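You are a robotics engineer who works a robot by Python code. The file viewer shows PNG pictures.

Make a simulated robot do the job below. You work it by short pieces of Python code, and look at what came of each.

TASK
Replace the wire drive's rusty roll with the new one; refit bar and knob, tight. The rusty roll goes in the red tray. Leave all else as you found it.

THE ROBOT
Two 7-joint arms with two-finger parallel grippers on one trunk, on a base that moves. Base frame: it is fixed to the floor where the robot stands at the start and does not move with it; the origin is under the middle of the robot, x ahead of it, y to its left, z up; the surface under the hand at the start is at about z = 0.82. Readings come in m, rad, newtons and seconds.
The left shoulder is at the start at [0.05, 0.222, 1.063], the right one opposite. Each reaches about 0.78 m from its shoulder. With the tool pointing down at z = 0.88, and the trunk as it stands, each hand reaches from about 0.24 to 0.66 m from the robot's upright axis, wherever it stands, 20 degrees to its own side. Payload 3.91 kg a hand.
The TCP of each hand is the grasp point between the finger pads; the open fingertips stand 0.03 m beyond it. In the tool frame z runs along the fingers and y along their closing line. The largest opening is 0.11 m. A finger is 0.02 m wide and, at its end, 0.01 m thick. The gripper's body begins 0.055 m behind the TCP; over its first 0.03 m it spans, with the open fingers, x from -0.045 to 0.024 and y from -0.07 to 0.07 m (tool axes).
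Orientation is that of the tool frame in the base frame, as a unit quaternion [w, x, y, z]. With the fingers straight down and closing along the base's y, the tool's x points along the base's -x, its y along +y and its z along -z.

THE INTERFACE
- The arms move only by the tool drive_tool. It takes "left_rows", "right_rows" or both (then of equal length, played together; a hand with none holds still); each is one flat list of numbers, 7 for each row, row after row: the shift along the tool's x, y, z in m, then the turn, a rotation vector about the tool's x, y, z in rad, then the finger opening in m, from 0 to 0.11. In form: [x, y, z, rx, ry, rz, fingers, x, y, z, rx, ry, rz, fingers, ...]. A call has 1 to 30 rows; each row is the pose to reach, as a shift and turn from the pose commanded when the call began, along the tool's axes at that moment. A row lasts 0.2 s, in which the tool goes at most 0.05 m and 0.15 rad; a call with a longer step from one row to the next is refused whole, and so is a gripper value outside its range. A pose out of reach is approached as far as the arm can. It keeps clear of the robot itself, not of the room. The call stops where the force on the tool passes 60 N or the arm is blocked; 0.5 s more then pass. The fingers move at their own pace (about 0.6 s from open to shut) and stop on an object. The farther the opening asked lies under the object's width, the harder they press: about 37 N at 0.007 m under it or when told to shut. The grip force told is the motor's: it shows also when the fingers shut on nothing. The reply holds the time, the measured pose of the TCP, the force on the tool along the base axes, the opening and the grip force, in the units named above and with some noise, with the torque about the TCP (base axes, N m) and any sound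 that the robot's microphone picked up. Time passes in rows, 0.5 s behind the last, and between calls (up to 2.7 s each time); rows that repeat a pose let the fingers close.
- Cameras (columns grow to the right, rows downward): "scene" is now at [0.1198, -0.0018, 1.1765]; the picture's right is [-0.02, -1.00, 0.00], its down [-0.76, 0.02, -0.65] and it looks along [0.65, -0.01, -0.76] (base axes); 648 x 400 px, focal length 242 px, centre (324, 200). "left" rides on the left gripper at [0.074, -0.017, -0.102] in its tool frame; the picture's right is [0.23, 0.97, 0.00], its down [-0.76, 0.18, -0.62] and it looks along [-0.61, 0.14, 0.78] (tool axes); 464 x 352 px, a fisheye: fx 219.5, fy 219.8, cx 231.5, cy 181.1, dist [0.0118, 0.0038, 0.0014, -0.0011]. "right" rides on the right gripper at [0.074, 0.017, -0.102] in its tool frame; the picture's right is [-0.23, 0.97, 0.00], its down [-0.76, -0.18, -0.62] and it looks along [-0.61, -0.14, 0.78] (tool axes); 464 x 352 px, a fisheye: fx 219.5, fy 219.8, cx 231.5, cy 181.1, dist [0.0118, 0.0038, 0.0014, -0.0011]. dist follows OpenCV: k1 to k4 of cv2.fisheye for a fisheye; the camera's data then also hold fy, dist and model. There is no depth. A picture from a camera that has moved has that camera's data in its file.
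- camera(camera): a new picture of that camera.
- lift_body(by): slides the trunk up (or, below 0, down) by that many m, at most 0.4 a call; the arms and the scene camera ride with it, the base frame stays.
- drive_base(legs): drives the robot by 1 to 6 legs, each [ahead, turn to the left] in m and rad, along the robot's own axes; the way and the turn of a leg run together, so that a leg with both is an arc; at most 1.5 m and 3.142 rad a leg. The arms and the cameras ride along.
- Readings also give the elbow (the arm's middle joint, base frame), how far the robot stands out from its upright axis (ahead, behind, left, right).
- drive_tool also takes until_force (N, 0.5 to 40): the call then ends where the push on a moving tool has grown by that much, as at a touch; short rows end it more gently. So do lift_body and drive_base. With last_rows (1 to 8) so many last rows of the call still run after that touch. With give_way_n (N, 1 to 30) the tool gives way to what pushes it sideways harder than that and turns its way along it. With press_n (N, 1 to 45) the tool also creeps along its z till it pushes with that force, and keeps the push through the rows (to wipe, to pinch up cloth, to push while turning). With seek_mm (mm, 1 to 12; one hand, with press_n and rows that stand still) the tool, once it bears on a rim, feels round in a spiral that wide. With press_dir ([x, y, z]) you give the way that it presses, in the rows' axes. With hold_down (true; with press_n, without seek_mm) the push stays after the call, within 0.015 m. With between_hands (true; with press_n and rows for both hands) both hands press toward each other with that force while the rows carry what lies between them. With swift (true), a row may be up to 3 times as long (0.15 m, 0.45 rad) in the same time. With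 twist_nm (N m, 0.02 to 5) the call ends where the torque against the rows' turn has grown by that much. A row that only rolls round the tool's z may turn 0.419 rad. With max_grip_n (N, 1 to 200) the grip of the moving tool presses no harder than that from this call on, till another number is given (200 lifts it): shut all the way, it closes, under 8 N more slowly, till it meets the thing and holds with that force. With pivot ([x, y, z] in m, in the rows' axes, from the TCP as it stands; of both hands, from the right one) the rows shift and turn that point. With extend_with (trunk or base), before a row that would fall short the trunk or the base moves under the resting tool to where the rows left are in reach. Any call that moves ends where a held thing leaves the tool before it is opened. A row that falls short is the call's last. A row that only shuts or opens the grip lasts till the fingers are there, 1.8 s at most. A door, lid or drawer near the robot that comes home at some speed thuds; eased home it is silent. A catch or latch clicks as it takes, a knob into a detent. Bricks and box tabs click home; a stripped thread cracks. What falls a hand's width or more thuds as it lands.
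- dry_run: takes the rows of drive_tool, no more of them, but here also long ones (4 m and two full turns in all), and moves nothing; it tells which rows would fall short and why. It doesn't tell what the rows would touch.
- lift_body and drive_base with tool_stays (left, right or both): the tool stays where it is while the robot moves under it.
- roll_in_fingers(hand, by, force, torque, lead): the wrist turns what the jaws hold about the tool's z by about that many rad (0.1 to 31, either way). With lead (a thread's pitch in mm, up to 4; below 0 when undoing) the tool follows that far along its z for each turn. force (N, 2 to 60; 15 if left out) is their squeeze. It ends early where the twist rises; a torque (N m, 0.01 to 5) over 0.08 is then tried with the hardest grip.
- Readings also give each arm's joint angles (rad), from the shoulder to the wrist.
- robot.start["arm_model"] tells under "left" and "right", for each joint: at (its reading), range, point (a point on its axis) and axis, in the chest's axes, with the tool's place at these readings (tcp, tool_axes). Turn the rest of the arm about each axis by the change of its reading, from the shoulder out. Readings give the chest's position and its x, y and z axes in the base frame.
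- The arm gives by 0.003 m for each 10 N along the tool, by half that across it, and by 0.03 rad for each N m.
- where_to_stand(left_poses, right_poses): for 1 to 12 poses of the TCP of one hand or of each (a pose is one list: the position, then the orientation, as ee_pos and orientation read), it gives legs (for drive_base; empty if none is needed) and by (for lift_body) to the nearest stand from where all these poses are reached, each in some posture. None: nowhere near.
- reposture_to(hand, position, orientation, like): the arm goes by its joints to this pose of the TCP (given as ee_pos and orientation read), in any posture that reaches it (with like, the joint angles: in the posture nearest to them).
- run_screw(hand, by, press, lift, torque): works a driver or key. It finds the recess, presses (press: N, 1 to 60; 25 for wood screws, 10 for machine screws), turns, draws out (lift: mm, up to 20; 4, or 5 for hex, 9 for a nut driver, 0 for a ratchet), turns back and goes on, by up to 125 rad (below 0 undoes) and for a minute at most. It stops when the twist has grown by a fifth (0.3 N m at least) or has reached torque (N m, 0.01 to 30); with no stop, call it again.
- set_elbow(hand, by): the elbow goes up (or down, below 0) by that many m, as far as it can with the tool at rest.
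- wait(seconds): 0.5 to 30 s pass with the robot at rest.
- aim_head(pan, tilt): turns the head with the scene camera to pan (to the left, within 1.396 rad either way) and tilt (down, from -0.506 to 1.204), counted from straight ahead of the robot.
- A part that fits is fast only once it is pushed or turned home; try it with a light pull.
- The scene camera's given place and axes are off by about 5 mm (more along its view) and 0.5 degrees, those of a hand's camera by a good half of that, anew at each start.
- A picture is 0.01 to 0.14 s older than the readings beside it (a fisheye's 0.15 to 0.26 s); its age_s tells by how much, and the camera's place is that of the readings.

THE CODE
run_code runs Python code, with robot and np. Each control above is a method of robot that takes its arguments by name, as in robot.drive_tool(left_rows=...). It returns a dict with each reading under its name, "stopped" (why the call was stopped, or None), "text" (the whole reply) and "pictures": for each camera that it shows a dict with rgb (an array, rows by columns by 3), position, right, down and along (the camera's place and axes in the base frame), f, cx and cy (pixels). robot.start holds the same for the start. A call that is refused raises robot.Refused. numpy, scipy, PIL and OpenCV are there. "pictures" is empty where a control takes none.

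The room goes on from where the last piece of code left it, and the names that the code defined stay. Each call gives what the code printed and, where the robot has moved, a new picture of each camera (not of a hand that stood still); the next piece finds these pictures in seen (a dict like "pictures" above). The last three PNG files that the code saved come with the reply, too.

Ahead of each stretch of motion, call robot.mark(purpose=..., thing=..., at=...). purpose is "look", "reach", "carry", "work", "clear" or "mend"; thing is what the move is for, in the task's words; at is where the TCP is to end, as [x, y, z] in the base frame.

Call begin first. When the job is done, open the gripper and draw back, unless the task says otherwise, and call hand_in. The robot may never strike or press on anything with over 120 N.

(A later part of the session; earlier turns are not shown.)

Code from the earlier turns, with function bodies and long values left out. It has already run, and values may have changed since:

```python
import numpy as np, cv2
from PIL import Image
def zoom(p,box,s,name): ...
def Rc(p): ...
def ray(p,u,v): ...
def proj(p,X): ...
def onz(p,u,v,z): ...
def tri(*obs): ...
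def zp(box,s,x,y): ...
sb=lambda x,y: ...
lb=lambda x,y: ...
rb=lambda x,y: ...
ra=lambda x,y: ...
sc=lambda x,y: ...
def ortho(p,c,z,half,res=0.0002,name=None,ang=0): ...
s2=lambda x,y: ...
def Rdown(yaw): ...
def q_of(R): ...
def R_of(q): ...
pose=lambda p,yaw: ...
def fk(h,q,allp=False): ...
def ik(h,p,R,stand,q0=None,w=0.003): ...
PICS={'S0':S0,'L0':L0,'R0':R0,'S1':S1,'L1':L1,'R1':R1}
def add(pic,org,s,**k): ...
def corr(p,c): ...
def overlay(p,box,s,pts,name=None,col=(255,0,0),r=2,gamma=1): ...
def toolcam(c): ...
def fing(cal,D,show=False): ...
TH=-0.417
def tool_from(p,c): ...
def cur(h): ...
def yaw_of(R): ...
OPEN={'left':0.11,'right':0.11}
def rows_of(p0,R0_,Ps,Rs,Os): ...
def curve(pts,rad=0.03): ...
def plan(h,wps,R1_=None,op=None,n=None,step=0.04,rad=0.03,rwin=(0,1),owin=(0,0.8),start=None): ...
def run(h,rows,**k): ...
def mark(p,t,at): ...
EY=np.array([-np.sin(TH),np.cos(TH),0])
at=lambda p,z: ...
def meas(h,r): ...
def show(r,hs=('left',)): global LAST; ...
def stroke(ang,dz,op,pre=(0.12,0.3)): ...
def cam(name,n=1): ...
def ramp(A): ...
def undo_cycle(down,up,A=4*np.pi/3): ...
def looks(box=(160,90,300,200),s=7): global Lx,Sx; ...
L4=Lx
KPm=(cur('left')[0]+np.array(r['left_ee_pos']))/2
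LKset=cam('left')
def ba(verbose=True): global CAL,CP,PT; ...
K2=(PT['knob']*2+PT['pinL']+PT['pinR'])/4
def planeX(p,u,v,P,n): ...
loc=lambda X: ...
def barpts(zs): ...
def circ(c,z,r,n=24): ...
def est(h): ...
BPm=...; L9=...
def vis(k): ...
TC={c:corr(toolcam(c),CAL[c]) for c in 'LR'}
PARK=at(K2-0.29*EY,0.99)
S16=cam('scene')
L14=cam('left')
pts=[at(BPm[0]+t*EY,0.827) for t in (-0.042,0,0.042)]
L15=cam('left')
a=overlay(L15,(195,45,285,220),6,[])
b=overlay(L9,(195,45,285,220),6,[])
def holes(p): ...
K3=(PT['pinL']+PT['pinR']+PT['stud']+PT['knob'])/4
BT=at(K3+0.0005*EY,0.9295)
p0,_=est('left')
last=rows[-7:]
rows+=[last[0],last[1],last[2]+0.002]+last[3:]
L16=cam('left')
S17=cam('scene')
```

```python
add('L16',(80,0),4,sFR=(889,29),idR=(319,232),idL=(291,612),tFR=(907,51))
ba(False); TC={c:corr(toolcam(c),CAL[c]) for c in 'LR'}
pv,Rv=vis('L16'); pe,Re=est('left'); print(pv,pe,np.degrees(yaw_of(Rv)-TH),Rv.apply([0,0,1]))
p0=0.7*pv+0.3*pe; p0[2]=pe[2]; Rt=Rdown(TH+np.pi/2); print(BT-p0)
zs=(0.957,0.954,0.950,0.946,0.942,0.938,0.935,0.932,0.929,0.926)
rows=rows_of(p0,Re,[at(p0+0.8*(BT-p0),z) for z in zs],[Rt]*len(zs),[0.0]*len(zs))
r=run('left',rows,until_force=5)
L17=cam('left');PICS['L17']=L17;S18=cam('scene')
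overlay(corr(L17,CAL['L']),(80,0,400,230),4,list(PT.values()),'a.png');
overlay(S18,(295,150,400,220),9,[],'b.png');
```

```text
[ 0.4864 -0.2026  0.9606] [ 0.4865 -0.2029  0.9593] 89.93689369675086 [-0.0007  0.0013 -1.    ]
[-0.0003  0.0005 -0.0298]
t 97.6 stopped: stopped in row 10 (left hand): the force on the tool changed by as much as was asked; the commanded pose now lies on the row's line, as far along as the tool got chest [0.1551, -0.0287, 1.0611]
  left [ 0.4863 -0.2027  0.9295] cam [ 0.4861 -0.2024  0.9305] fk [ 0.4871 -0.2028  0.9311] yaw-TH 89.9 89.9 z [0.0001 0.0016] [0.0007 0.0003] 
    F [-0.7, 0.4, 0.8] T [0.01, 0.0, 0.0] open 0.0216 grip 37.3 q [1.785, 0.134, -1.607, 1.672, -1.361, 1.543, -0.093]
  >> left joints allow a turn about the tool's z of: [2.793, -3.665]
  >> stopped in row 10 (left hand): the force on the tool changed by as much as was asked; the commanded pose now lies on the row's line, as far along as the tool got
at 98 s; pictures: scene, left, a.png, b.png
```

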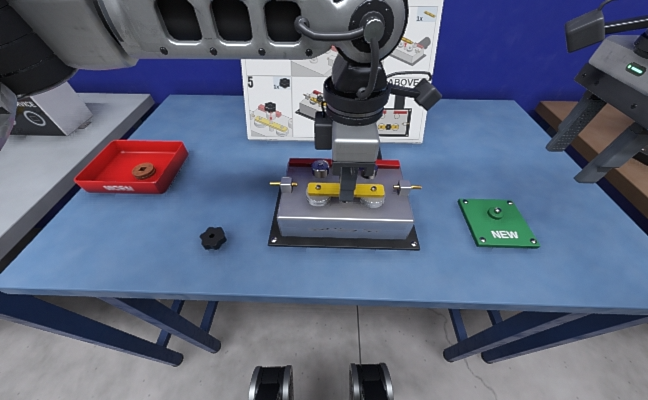

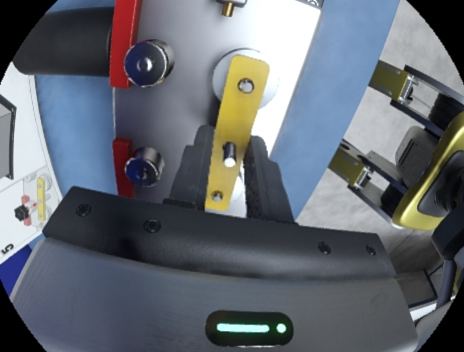

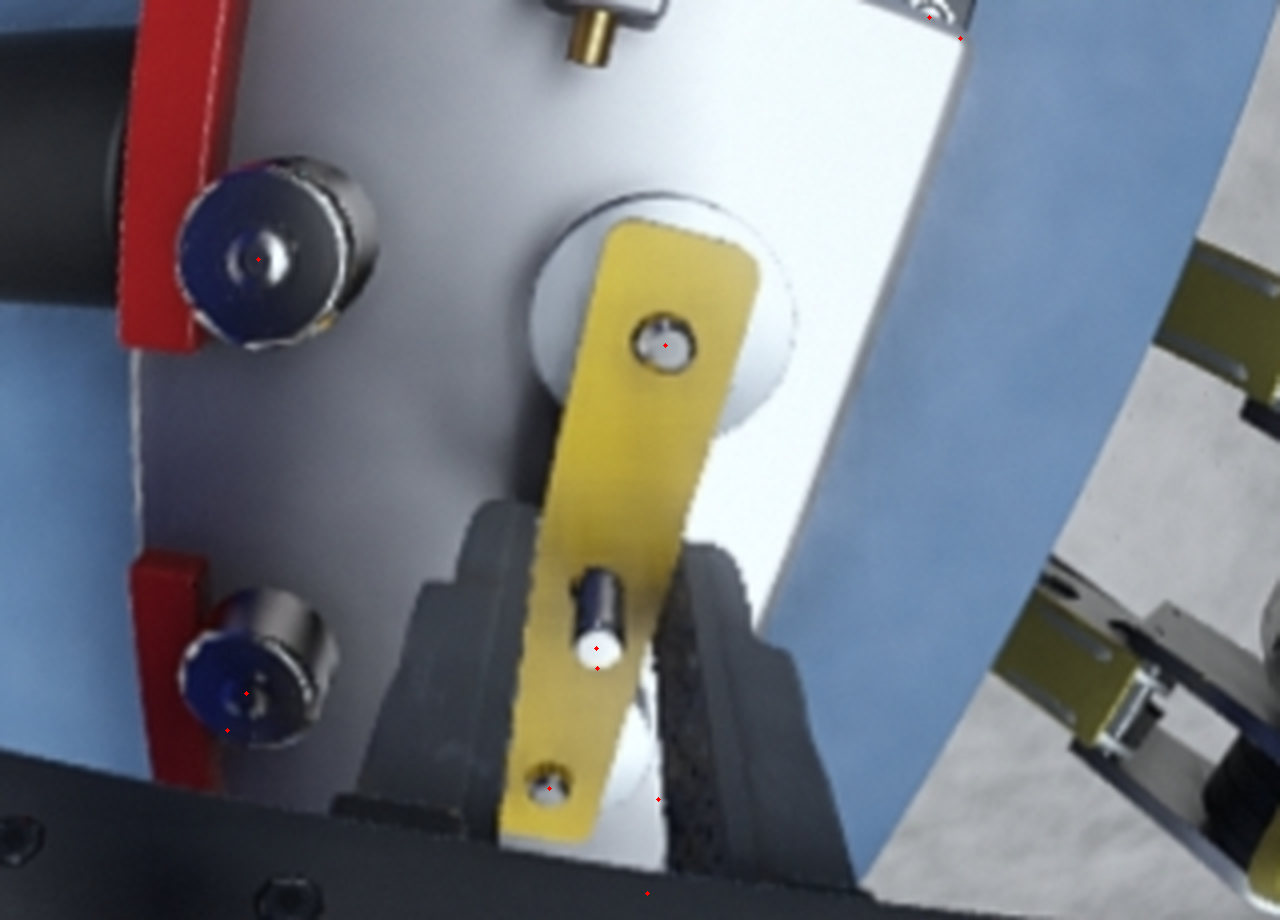

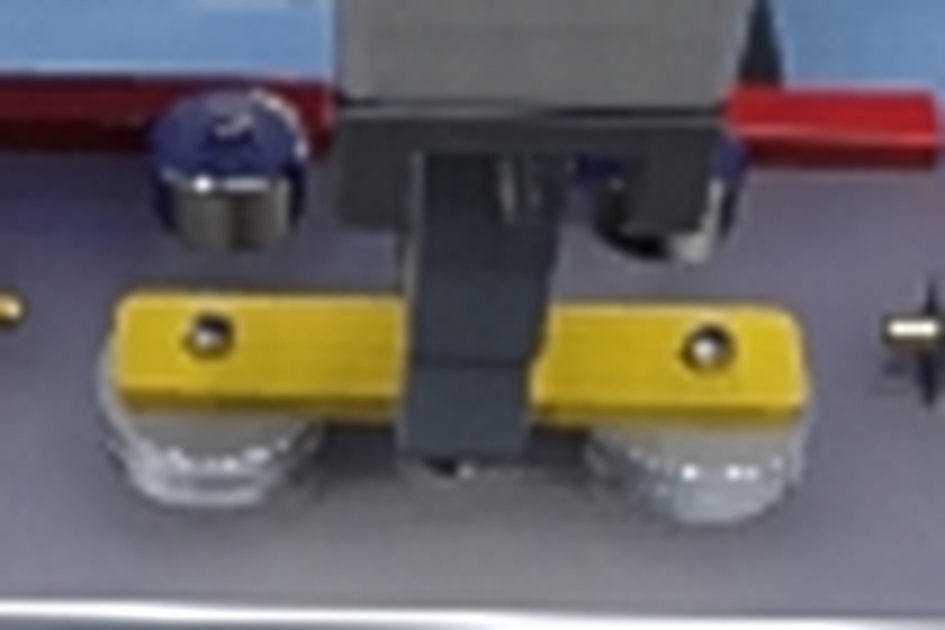

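```python
mark('clear','bar',BT)
run('left',[0,0,0,0,0,0,0.036])
mark('reach','knob',KPm)
p0,_=est('left')
rows=plan('left',[at(p0,0.99),at(KPm,0.985),at(KPm,0.888)],Rdown(TH+np.radians(150)),0.052,rad=0.045,rwin=(0.17,0.92),owin=(0.15,0.6),start=est('left'))
last=rows[-7:]; rows+=[last[0],last[1],last[2]+0.003]+last[3:]
r=run('left',rows)
L18=cam('left');S19=cam('scene')
print(KPm)
ortho(corr(L18,CAL['L']),KPm,0.8445,0.03,0.0001,'a.png',ang=TH);
overlay(S19,(295,150,400,220),9,[],'b.png');
```

```text
t 97.9 stopped: None chest [0.1551, -0.0287, 1.0611]
  left [ 0.4862 -0.2027  0.9295] cam [ 0.486  -0.2025  0.9305] fk [ 0.4873 -0.2025  0.9305] yaw-TH 89.9 90.0 z [0.0001 0.0016] [0.0011 0.0022] 
    F [-0.2, 0.7, -0.2] T [0.04, 0.03, 0.01] open 0.0358 grip 0.0 q [1.785, 0.134, -1.609, 1.672, -1.361, 1.543, -0.091]
  >> left_mean force: [0.39, -0.04, 0.14]
  >> right_mean force: [-0.01, 0.03, 0.1]
  >> left joints allow a turn about the tool's z of: [2.793, -3.665]
t 101.2 stopped: None chest [0.1551, -0.0287, 1.0613]
  left [0.5279 0.0107 0.8828] cam [0.5264 0.0113 0.8851] fk [0.5281 0.0107 0.8848] yaw-TH 150.1 150.0 z [-0.0012  0.0015] [-0.0003  0.0023] 
    F [-0.4, -0.9, -0.4] T [-0.01, 0.0, 0.02] open 0.0515 grip 0.1 q [1.759, 0.902, -1.731, 2.248, -1.487, 1.491, 0.759]
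  >> left joints allow a turn about the tool's z of: [3.665, -2.269]
[0.5269 0.0104 0.8604]
at 101 s; pictures: scene, left, a.png, b.png
```

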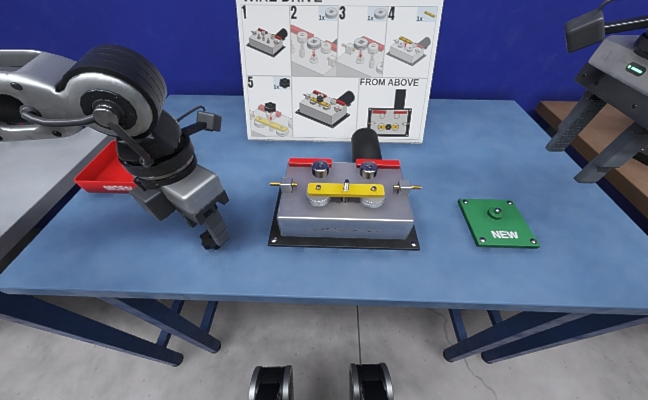

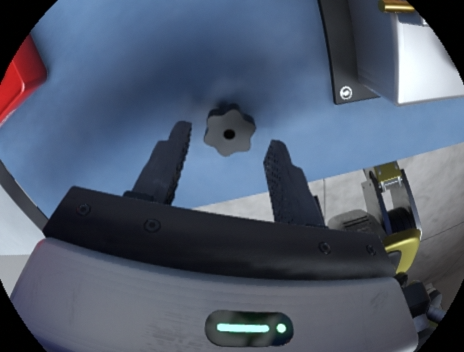

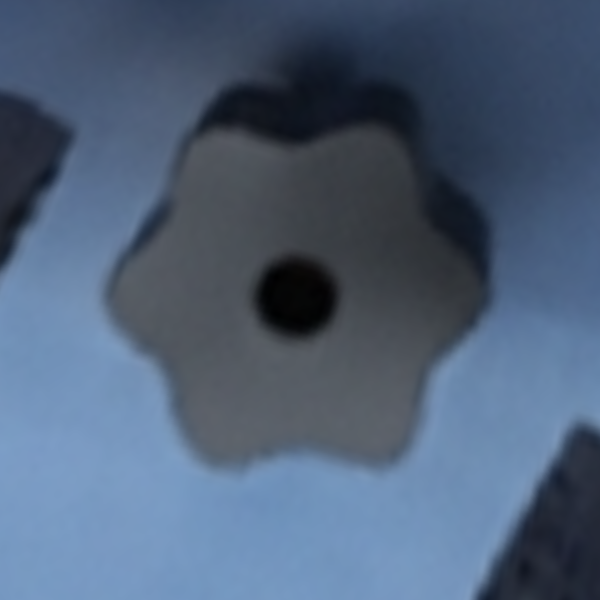

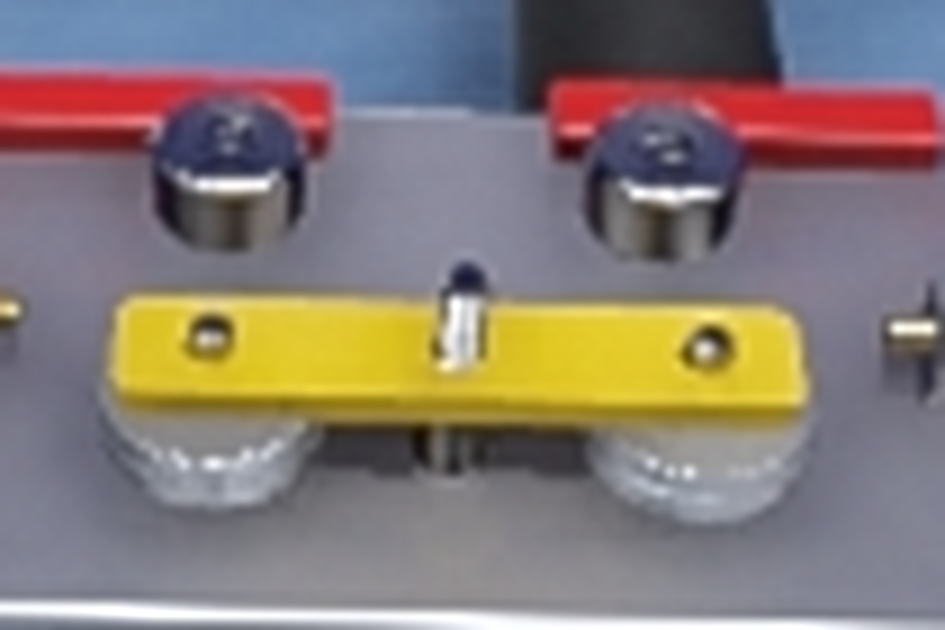

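```python
rows=plan('left',[at(KPm+[0.0003,0.0002,0],0.8595)],Rdown(TH+np.radians(150)),0.048,n=4,start=est('left'))
rows+=rows[-7:-1]+[0.0]
r=run('left',rows); L19=cam('left')
def khole(p):
    g=cv2.resize(p['rgb'].astype(float).mean(2),None,fx=6,fy=6,interpolation=cv2.INTER_CUBIC)
    x0,y0=218*6,143*6; w=g[y0:y0+126,x0:x0+132]; thr=(np.percentile(w,10)+np.percentile(w,60))/2
    n,lab,st,ce=cv2.connectedComponentsWithStats((w<thr).astype(np.uint8)); k=1+np.argmax(st[1:,4])
    return ((x0+ce[k][0]+0.5)/6-0.5,(y0+ce[k][1]+0.5)/6-0.5)
print(khole(L19),khole(LKset),[onz(TC['L'],*khole(p),0.0155) for p in (L19,LKset)])
if 0.034<r['left_opening']<0.038:
    mark('carry','knob',at(K3,0.949))
    p0,_=est('left')
    rows=plan('left',[at(p0,0.995),at(K3,0.997),at(K3,0.971)],Rdown(TH+np.radians(210)),rad=0.05,rwin=(0.08,0.85),start=est('left'))
    last=rows[-7:]; rows+=[last[0],last[1],last[2]+0.002]+last[3:]
    print(robot.dry_run(left_rows=rows)['text'])
    r=run('left',rows)
    L20=cam('left');PICS['L20']=L20;S20=cam('scene')
    overlay(corr(L20,CAL['L']),(80,0,400,230),4,list(PT.values()),'a.png');
    overlay(S20,(295,150,400,220),9,[],'b.png');
```

```text
t 102.9 stopped: None chest [0.1551, -0.0287, 1.0613]
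  left [0.5272 0.0099 0.8586] cam [0.5272 0.0093 0.8595] fk [0.5279 0.01   0.86  ] yaw-TH 150.0 150.0 z [-0.0024  0.0031] [-0.0011  0.0033] 
    F [1.5, 0.1, -0.5] T [-0.01, 0.0, -0.02] open 0.0368 grip 37.2 q [1.726, 0.892, -1.791, 2.246, -1.555, 1.436, 0.768]
  >> left joints allow a turn about the tool's z of: [3.665, -2.094]
(np.float64(229.8780843427546), np.float64(153.80223354483113)) (np.float64(229.48609964216902), np.float64(153.34568538398017)) [array([0.0004, 0.0007, 0.0155]), array([0.0007, 0.0004, 0.0155])]
every row is in reach
t 106.2 stopped: None chest [0.1551, -0.0287, 1.0612]
  left [ 0.4857 -0.2009  0.9706] cam [ 0.4838 -0.2018  0.9717] fk [ 0.4856 -0.2017  0.9715] yaw-TH -150.1 -150.2 z [0.0016 0.0004] [ 0.0014 -0.0019] 
    F [-0.5, -0.3, -1.0] T [0.0, -0.01, 0.0] open 0.0368 grip 37.2 q [1.993, 0.127, -1.703, 1.646, -1.159, 1.47, 1.939]
  >> left joints allow a turn about the tool's z of: [4.887, -1.571]
at 106 s; pictures: scene, left, a.png, b.png
```

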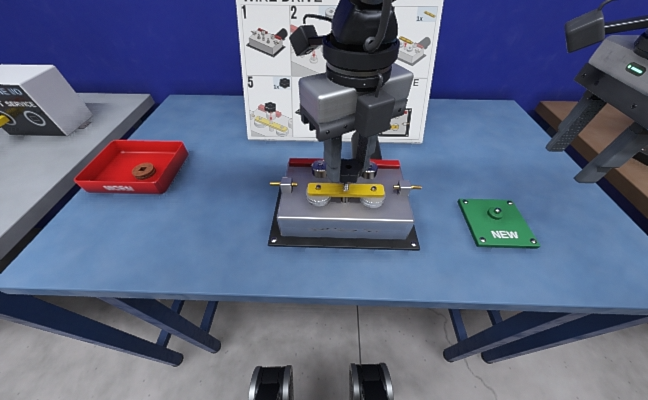

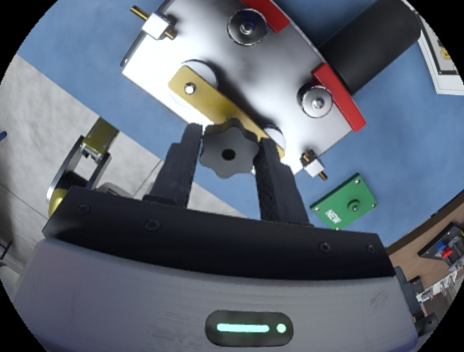

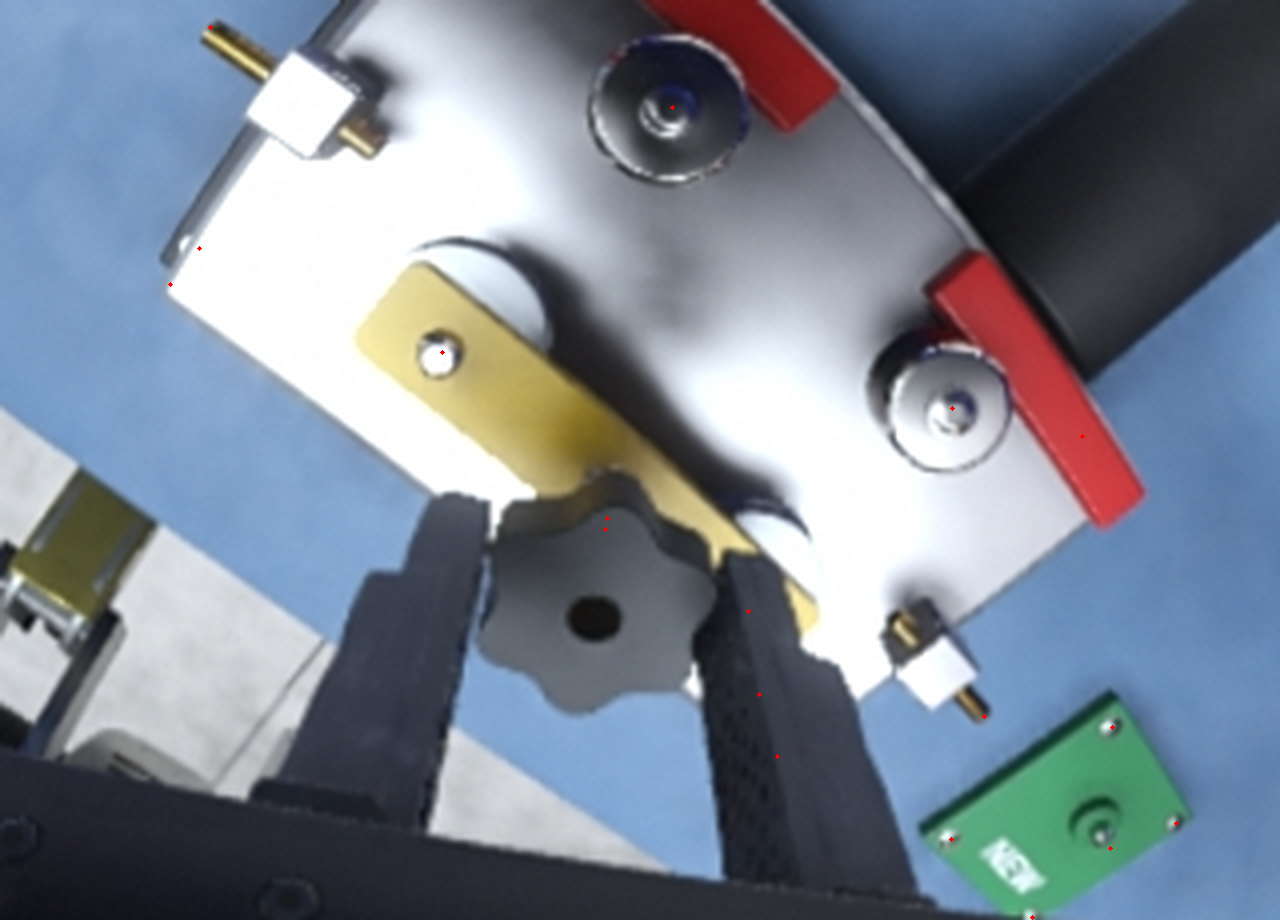

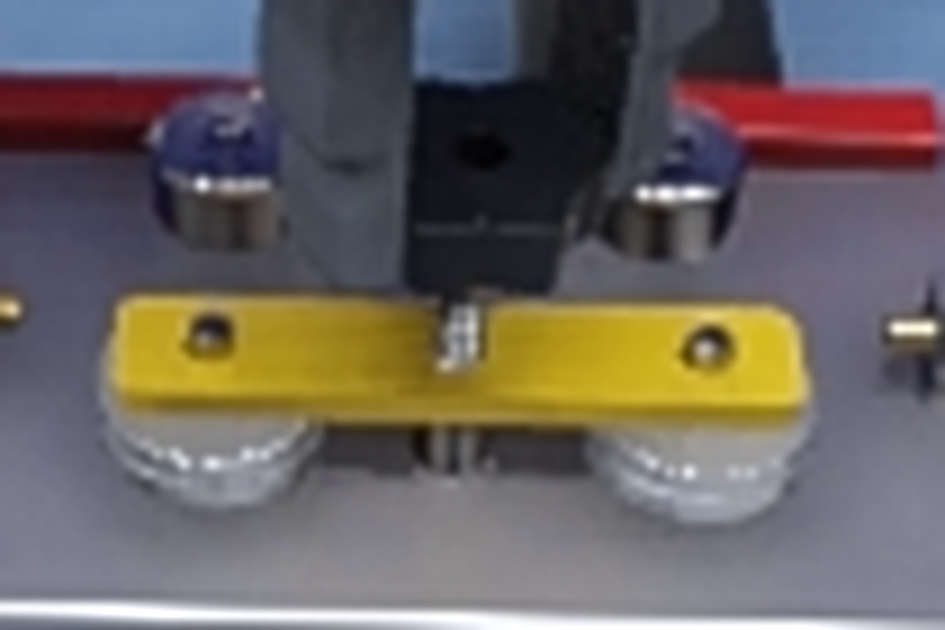

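```python
add('L20',(80,0),4,pinL=(439,357),idL=(667,110),idR=(951,410),tFL=(166,290),tubeL=(209,31),tubeR=(983,716),nBL=(1110,728),nBR=(1174,823),nFL=(948,838))
ba(False); TC={c:corr(toolcam(c),CAL[c]) for c in 'LR'}
K3=(PT['pinL']+PT['pinR']+PT['stud']+PT['knob'])/4
p4,R4_=vis('L4'); h4=onz(TC['L'],*khole(L4),0.016); print('on stud before',p4,p4+R4_.apply(h4),K3)
pv,Rv=vis('L20'); pe,Re=est('left'); h=onz(TC['L'],*khole(L20),0.0148); print(pv,pe,h,Rv.apply([0,0,1]))
Rt=Rdown(TH+np.radians(210))
ax=(K3+p4+R4_.apply(h4))/2
KT=ax-Rt.apply(h); p0=0.7*pv+0.3*pe; p0[2]=pe[2]; print(KT,KT-p0)
zs=(0.968,0.965,0.962,0.959,0.956,0.953,0.950,0.947,0.944)
rows=rows_of(p0,Re,[at(p0+0.85*(KT-p0),z) for z in zs],[Rt]*len(zs),[0.0]*len(zs))
r=run('left',rows,until_force=4); looks()
```

```text
on stud before [ 0.4862 -0.2026  0.9503] [ 0.487  -0.2022  0.9343] [ 0.4858 -0.2026  0.9177]
[ 0.4844 -0.2019  0.9715] [ 0.4848 -0.2014  0.971 ] [ 0.0004 -0.0004  0.0148] [ 0.0022 -0.0012 -1.    ]
[ 0.486  -0.2028  0.9408] [ 0.0015 -0.0011 -0.0302]
t 108.5 stopped: stopped in row 9 (left hand): the force on the tool changed by as much as was asked; the commanded pose now lies on the row's line, as far along as the tool got chest [0.1554, -0.0286, 1.0612]
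  left [ 0.4871 -0.2027  0.9495] cam [ 0.4872 -0.2025  0.9507] fk [ 0.488  -0.2029  0.9507] yaw-TH -149.5 -149.6 z [0.0034 0.0011] [0.0047 0.002 ] 
    F [4.2, 1.9, 0.8] T [0.06, -0.03, 0.04] open 0.0368 grip 36.6 q [1.962, 0.12, -1.735, 1.655, -1.194, 1.436, 1.957]
  >> left joints allow a turn about the tool's z of: [4.887, -1.745]
  >> stopped in row 9 (left hand): the force on the tool changed by as much as was asked; the commanded pose now lies on the row's line, as far along as the tool got
at 108 s; pictures: scene, left, a.png, b.png
```

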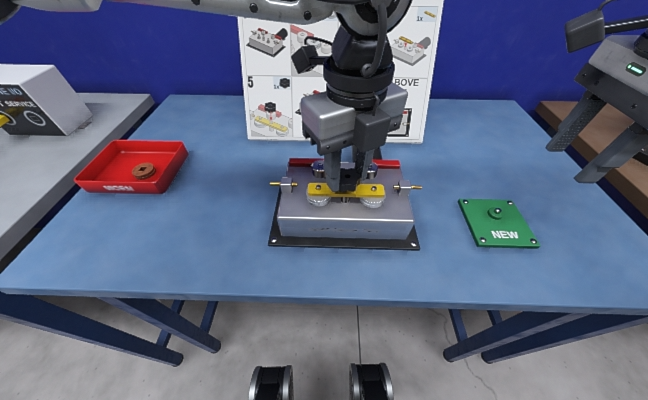

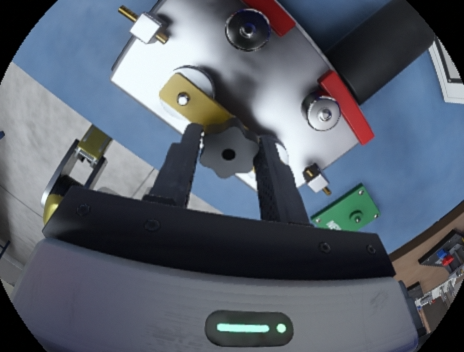

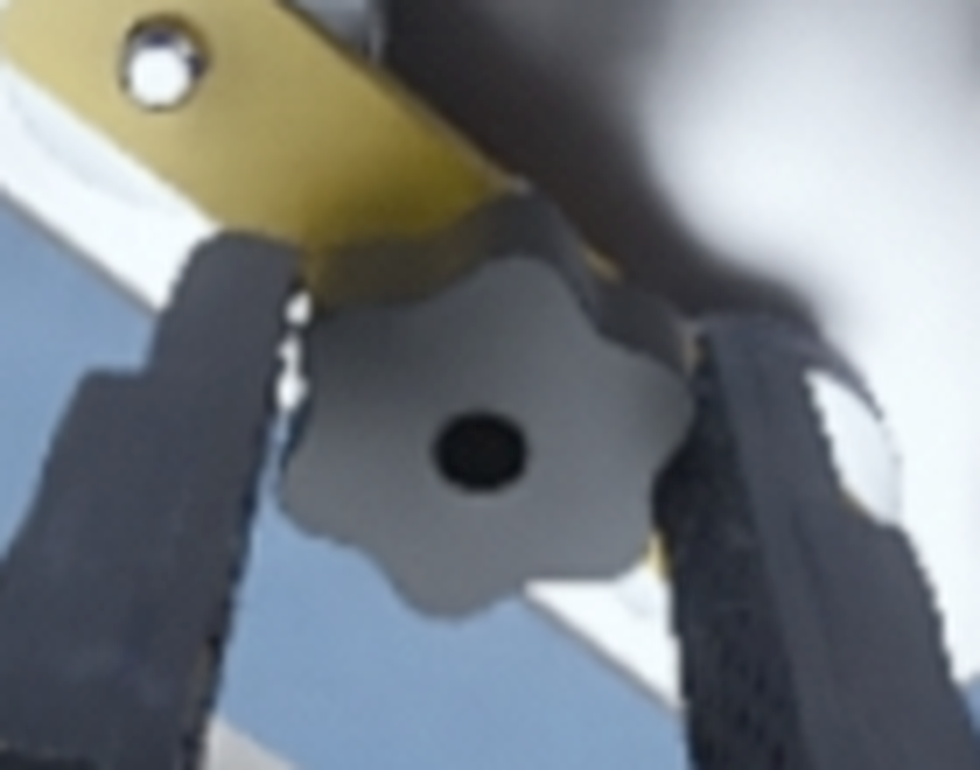

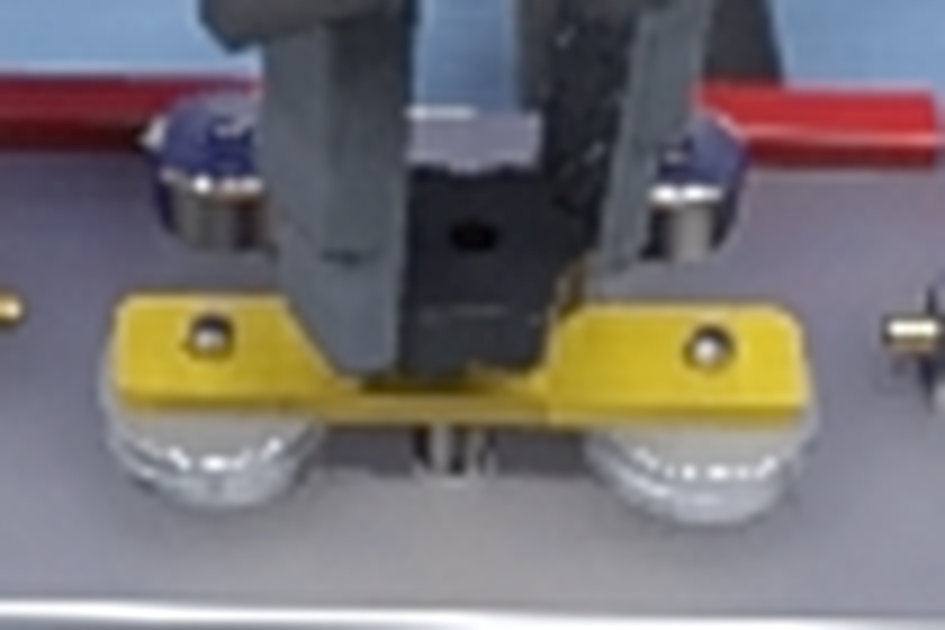

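```python
mark('work','knob',at(K3,0.943))
pe,Re=est('left'); d=Re.inv().apply([0.0005,0.0002,0])
A=4*np.pi/3
rows=[d[0],d[1],0.0012,0,0,0.1,0.0]
for a in ramp(A-0.1): rows+=[d[0],d[1],0.0012+0.001*a/(A-0.1),0,0,0.1+a,0.0]
rows=[float(x) for x in rows]
r=run('left',rows,twist_nm=0.5); looks()
```

```text
t 111.2 stopped: None chest [0.1554, -0.0273, 1.0626]
  left [ 0.485  -0.2021  0.9489] cam [ 0.4853 -0.2027  0.9496] fk [ 0.4863 -0.2017  0.9486] yaw-TH -29.7 -29.7 z [-0.0021  0.0014] [-0.0047  0.0037] 
    F [-2.6, 3.8, 5.0] T [0.07, 0.0, 0.04] open 0.0368 grip 37.0 q [1.696, 0.129, -1.456, 1.66, -1.429, 1.691, -2.164]
  >> left joints allow a turn about the tool's z of: [0.698, -5.934]
at 111 s; pictures: scene, left, a.png, b.png
```

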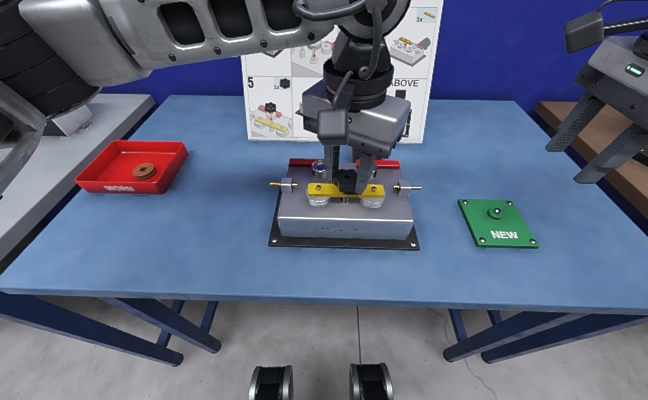

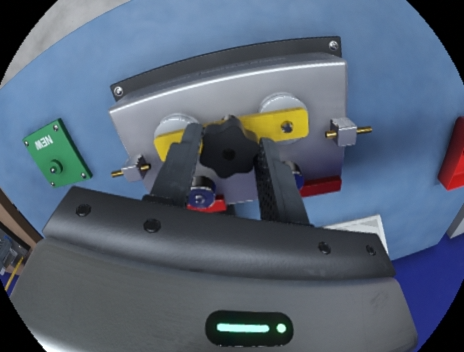

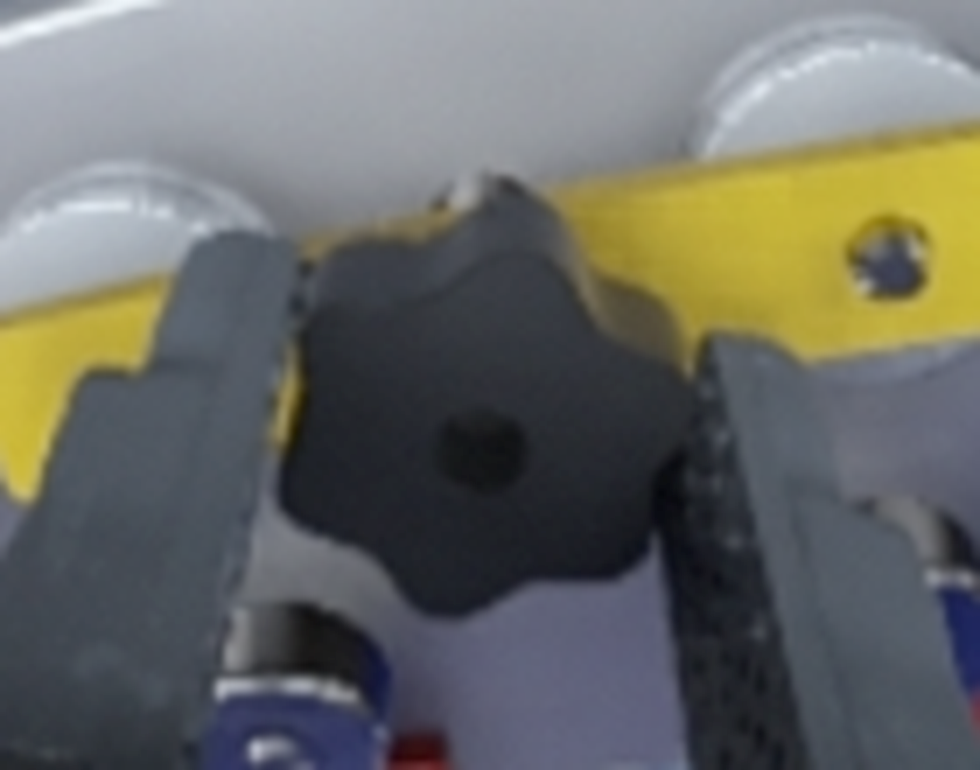

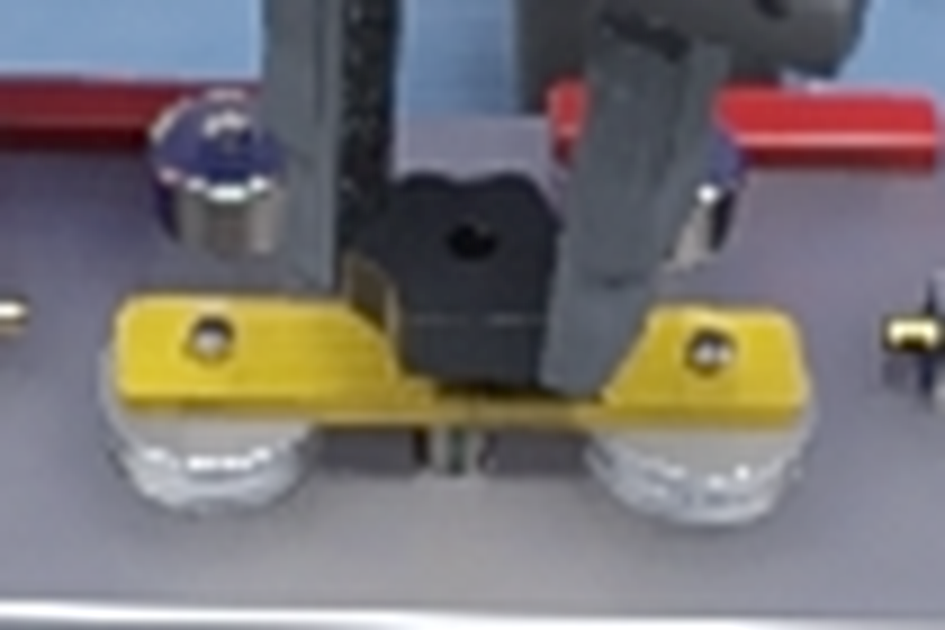

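```python
def back(A,up,dxy=(0,0)):
    pe,Re=est('left'); d=Re.inv().apply([dxy[0],dxy[1],up])
    rows=[0,0,0,0,0,0,0.049]
    for a in ramp(A): rows+=list(d*a/A)+[0,0,-a,0.049]
    rows+=list(d)+[0,0,-A,0.0]
    return [float(x) for x in rows]
def fwd(A,down,stepmax=None):
    an=ramp(A) if stepmax is None else A*np.arange(1,int(np.ceil(A/stepmax))+1)/int(np.ceil(A/stepmax))
    return [float(v) for a in an for v in (0,0,down*a/A,0,0,a,0.0)]
NF=1
for up,dn,dxy in ((0.0014,0.0016,(-0.0002,0.0004)),(0.0006,0.001,(0,0)),(0,0.001,(0,0))):
    r=robot.drive_tool(left_rows=back(A,up,dxy)); LAST=r; print('regrip',r['stopped'],r['left_opening'],r['left_wrist_force'])
    if r['stopped'] or not 0.035<r['left_opening']<0.038: break
    r=run('left',fwd(A,dn),twist_nm=0.4); NF+=1
    if r['stopped'] or abs(r['left_wrist_force'][2])>8: break
print(NF); looks()
```

```text
regrip None 0.0368 [-0.8, -0.5, -0.1]
t 118.2 stopped: None chest [0.1545, -0.0277, 1.0628]
  left [ 0.4853 -0.2021  0.9464] cam [ 0.4862 -0.2023  0.9493] fk [ 0.4867 -0.2021  0.9474] yaw-TH -29.9 -30.0 z [-0.0009  0.0008] [-0.0018  0.0033] 
    F [-2.3, 0.8, 1.2] T [0.07, 0.04, 0.0] open 0.0368 grip 37.0 q [1.684, 0.127, -1.447, 1.66, -1.443, 1.7, -2.168]
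  >> left joints allow a turn about the tool's z of: [0.698, -5.934]
regrip None 0.0368 [0.5, -1.5, 0.5]
t 124.5 stopped: None chest [0.1549, -0.0282, 1.0632]
  left [ 0.4864 -0.2033  0.9474] cam [ 0.4862 -0.2036  0.9475] fk [ 0.4874 -0.2023  0.9464] yaw-TH -30.1 -30.0 z [0.0013 0.0011] [0.0003 0.0027] 
    F [-2.7, 1.0, 3.0] T [0.01, 0.04, 0.09] open 0.0368 grip 36.5 q [1.679, 0.127, -1.445, 1.66, -1.45, 1.702, -2.169]
  >> left joints allow a turn about the tool's z of: [0.698, -5.934]
regrip None 0.0368 [-0.4, -0.6, -0.2]
t 131.2 stopped: None chest [0.1557, -0.0283, 1.0621]
  left [ 0.4857 -0.2034  0.945 ] cam [ 0.4856 -0.2026  0.9469] fk [ 0.4868 -0.2026  0.9467] yaw-TH -29.8 -29.9 z [0.0002 0.0005] [0.0014 0.0003] 
    F [-0.9, -1.5, -0.1] T [0.24, -0.06, 0.04] open 0.0368 grip 36.4 q [1.684, 0.127, -1.449, 1.662, -1.447, 1.696, -2.164]
  >> left joints allow a turn about the tool's z of: [0.698, -5.934]
4
at 131 s; pictures: scene, left, a.png, b.png
```

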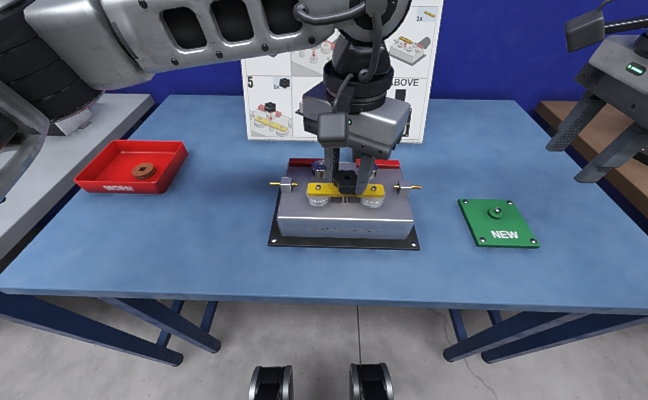

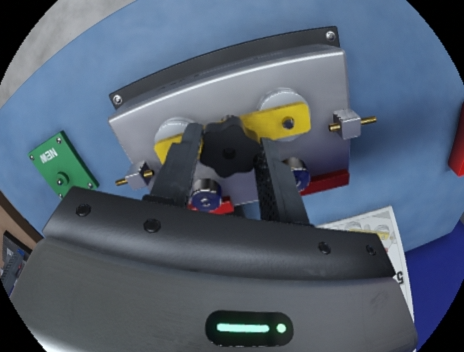

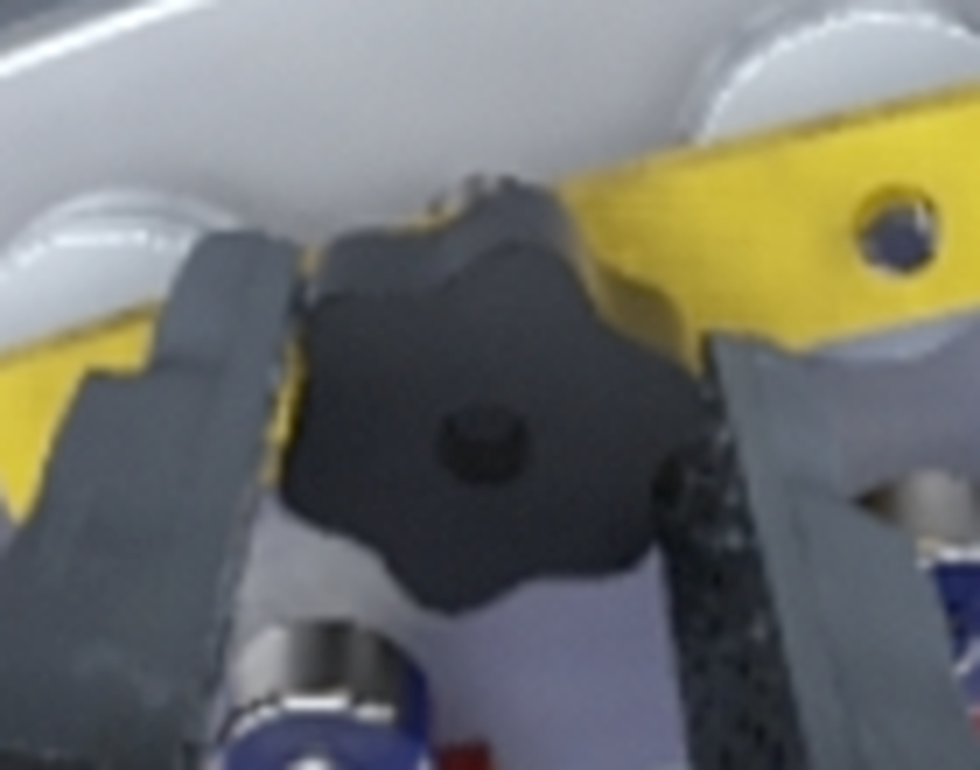

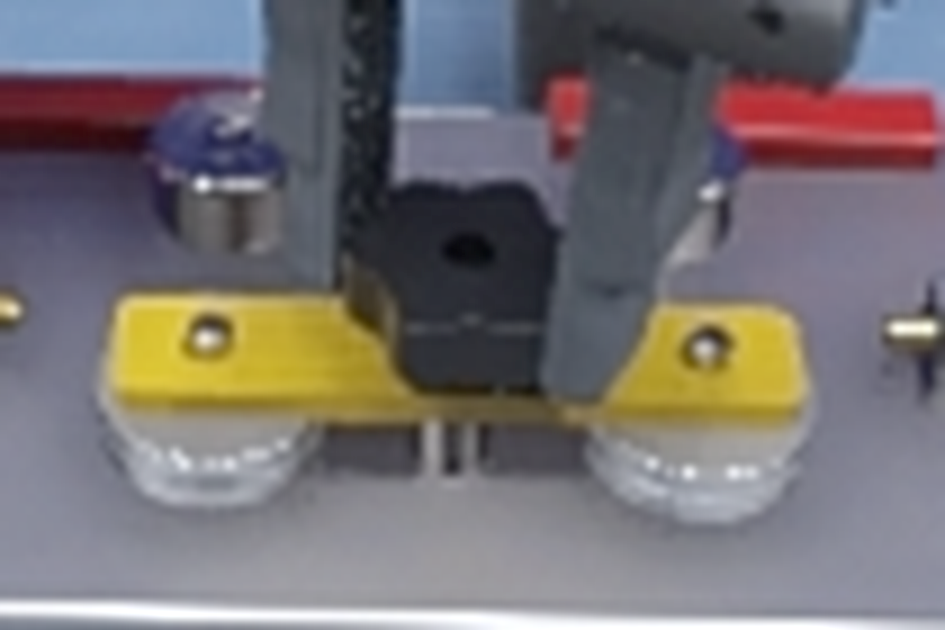

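```python
for up,sm in ((-0.0005,0.26),(0,0.14)):
    r=robot.drive_tool(left_rows=back(A,up)); LAST=r; print('regrip',r['stopped'],r['left_opening'],r['left_wrist_force'])
    if r['stopped'] or not 0.035<r['left_opening']<0.038: break
    r=run('left',fwd(A,0.001,sm),twist_nm=0.25); NF+=1
    if r['stopped'] or abs(r['left_wrist_force'][2])>8 or abs(r['left_wrist_torque'][2])>0.2: break
print(NF); looks()
```

```text
regrip None 0.0368 [-0.4, -0.9, -0.6]
t 138.5 stopped: None chest [0.1542, -0.0283, 1.0615]
  left [ 0.486  -0.2036  0.9451] cam [ 0.4864 -0.2021  0.9465] fk [ 0.4863 -0.2023  0.9441] yaw-TH -29.9 -30.0 z [0.0004 0.0013] [-0.0019  0.0028] 
    F [-3.3, -2.0, 0.0] T [0.06, -0.06, 0.03] open 0.0368 grip 36.5 q [1.677, 0.127, -1.45, 1.663, -1.45, 1.696, -2.166]
  >> left joints allow a turn about the tool's z of: [0.698, -5.934]
regrip None 0.0368 [-0.4, -0.9, 1.0]
t 148.7 stopped: None chest [0.1561, -0.0289, 1.0636]
  left [ 0.4869 -0.2028  0.943 ] cam [ 0.4869 -0.2027  0.944 ] fk [ 0.4876 -0.2022  0.9425] yaw-TH -29.7 -29.7 z [ 0.0002 -0.0001] [0.0011 0.0009] 
    F [-1.6, -2.4, -0.2] T [0.05, -0.02, 0.11] open 0.0368 grip 36.6 q [1.669, 0.129, -1.447, 1.665, -1.461, 1.698, -2.162]
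  >> left joints allow a turn about the tool's z of: [0.698, -5.236]
6
at 149 s; pictures: scene, a.png, b.png
```

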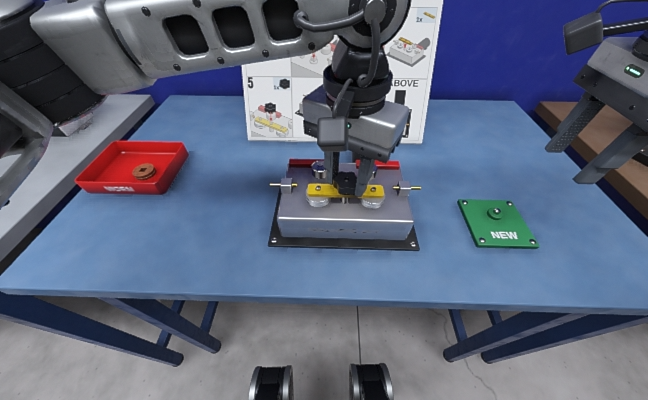

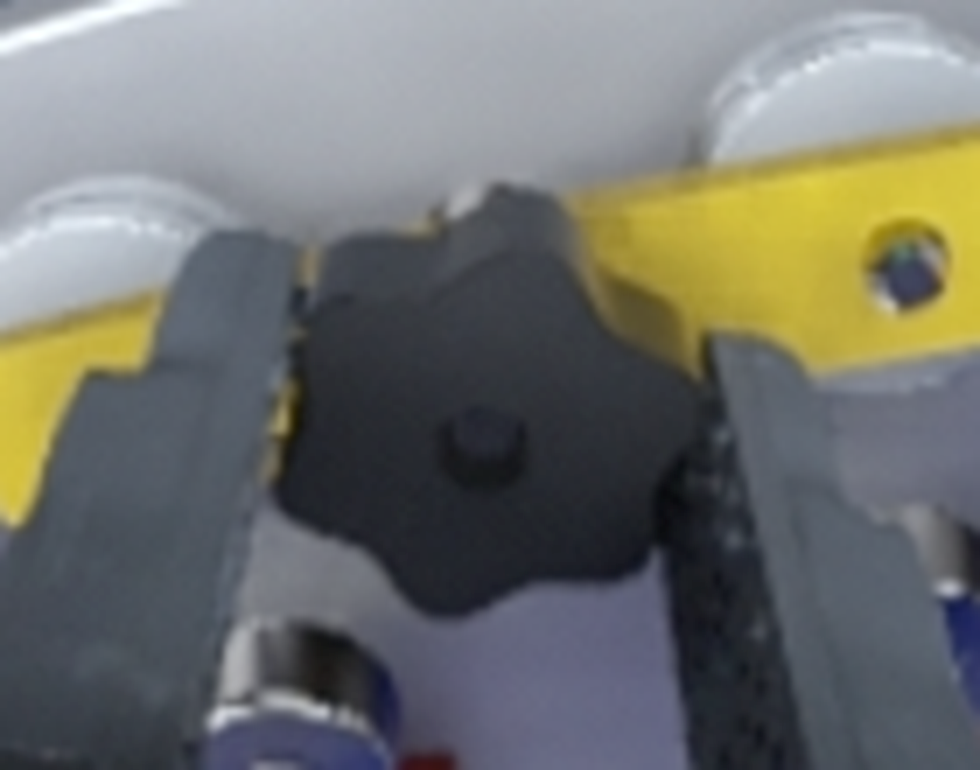

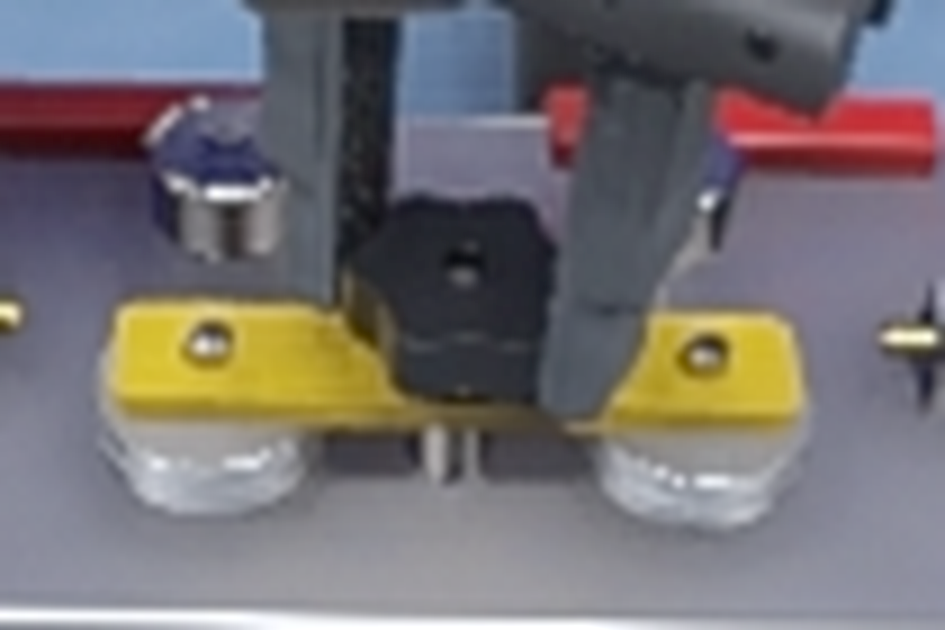

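```python
r=run('left',fwd(0.6,0.0001,0.04),twist_nm=0.5); looks()
```

```text
t 153.2 stopped: None chest [0.156, -0.0286, 1.0636]
  left [ 0.487  -0.2027  0.9429] cam [ 0.4846 -0.2032  0.9434] fk [ 0.4875 -0.2024  0.9424] yaw-TH -64.0 -63.9 z [-0.0031 -0.0028] [-0.0036  0.0001] 
    F [-2.6, 0.4, -0.3] T [-0.01, 0.05, 0.15] open 0.0364 grip 36.6 q [1.649, 0.127, -1.426, 1.663, -1.475, 1.716, -2.759]
  >> left joints allow a turn about the tool's z of: [0.175, -6.283]
at 153 s; pictures: scene, left, a.png, b.png
```

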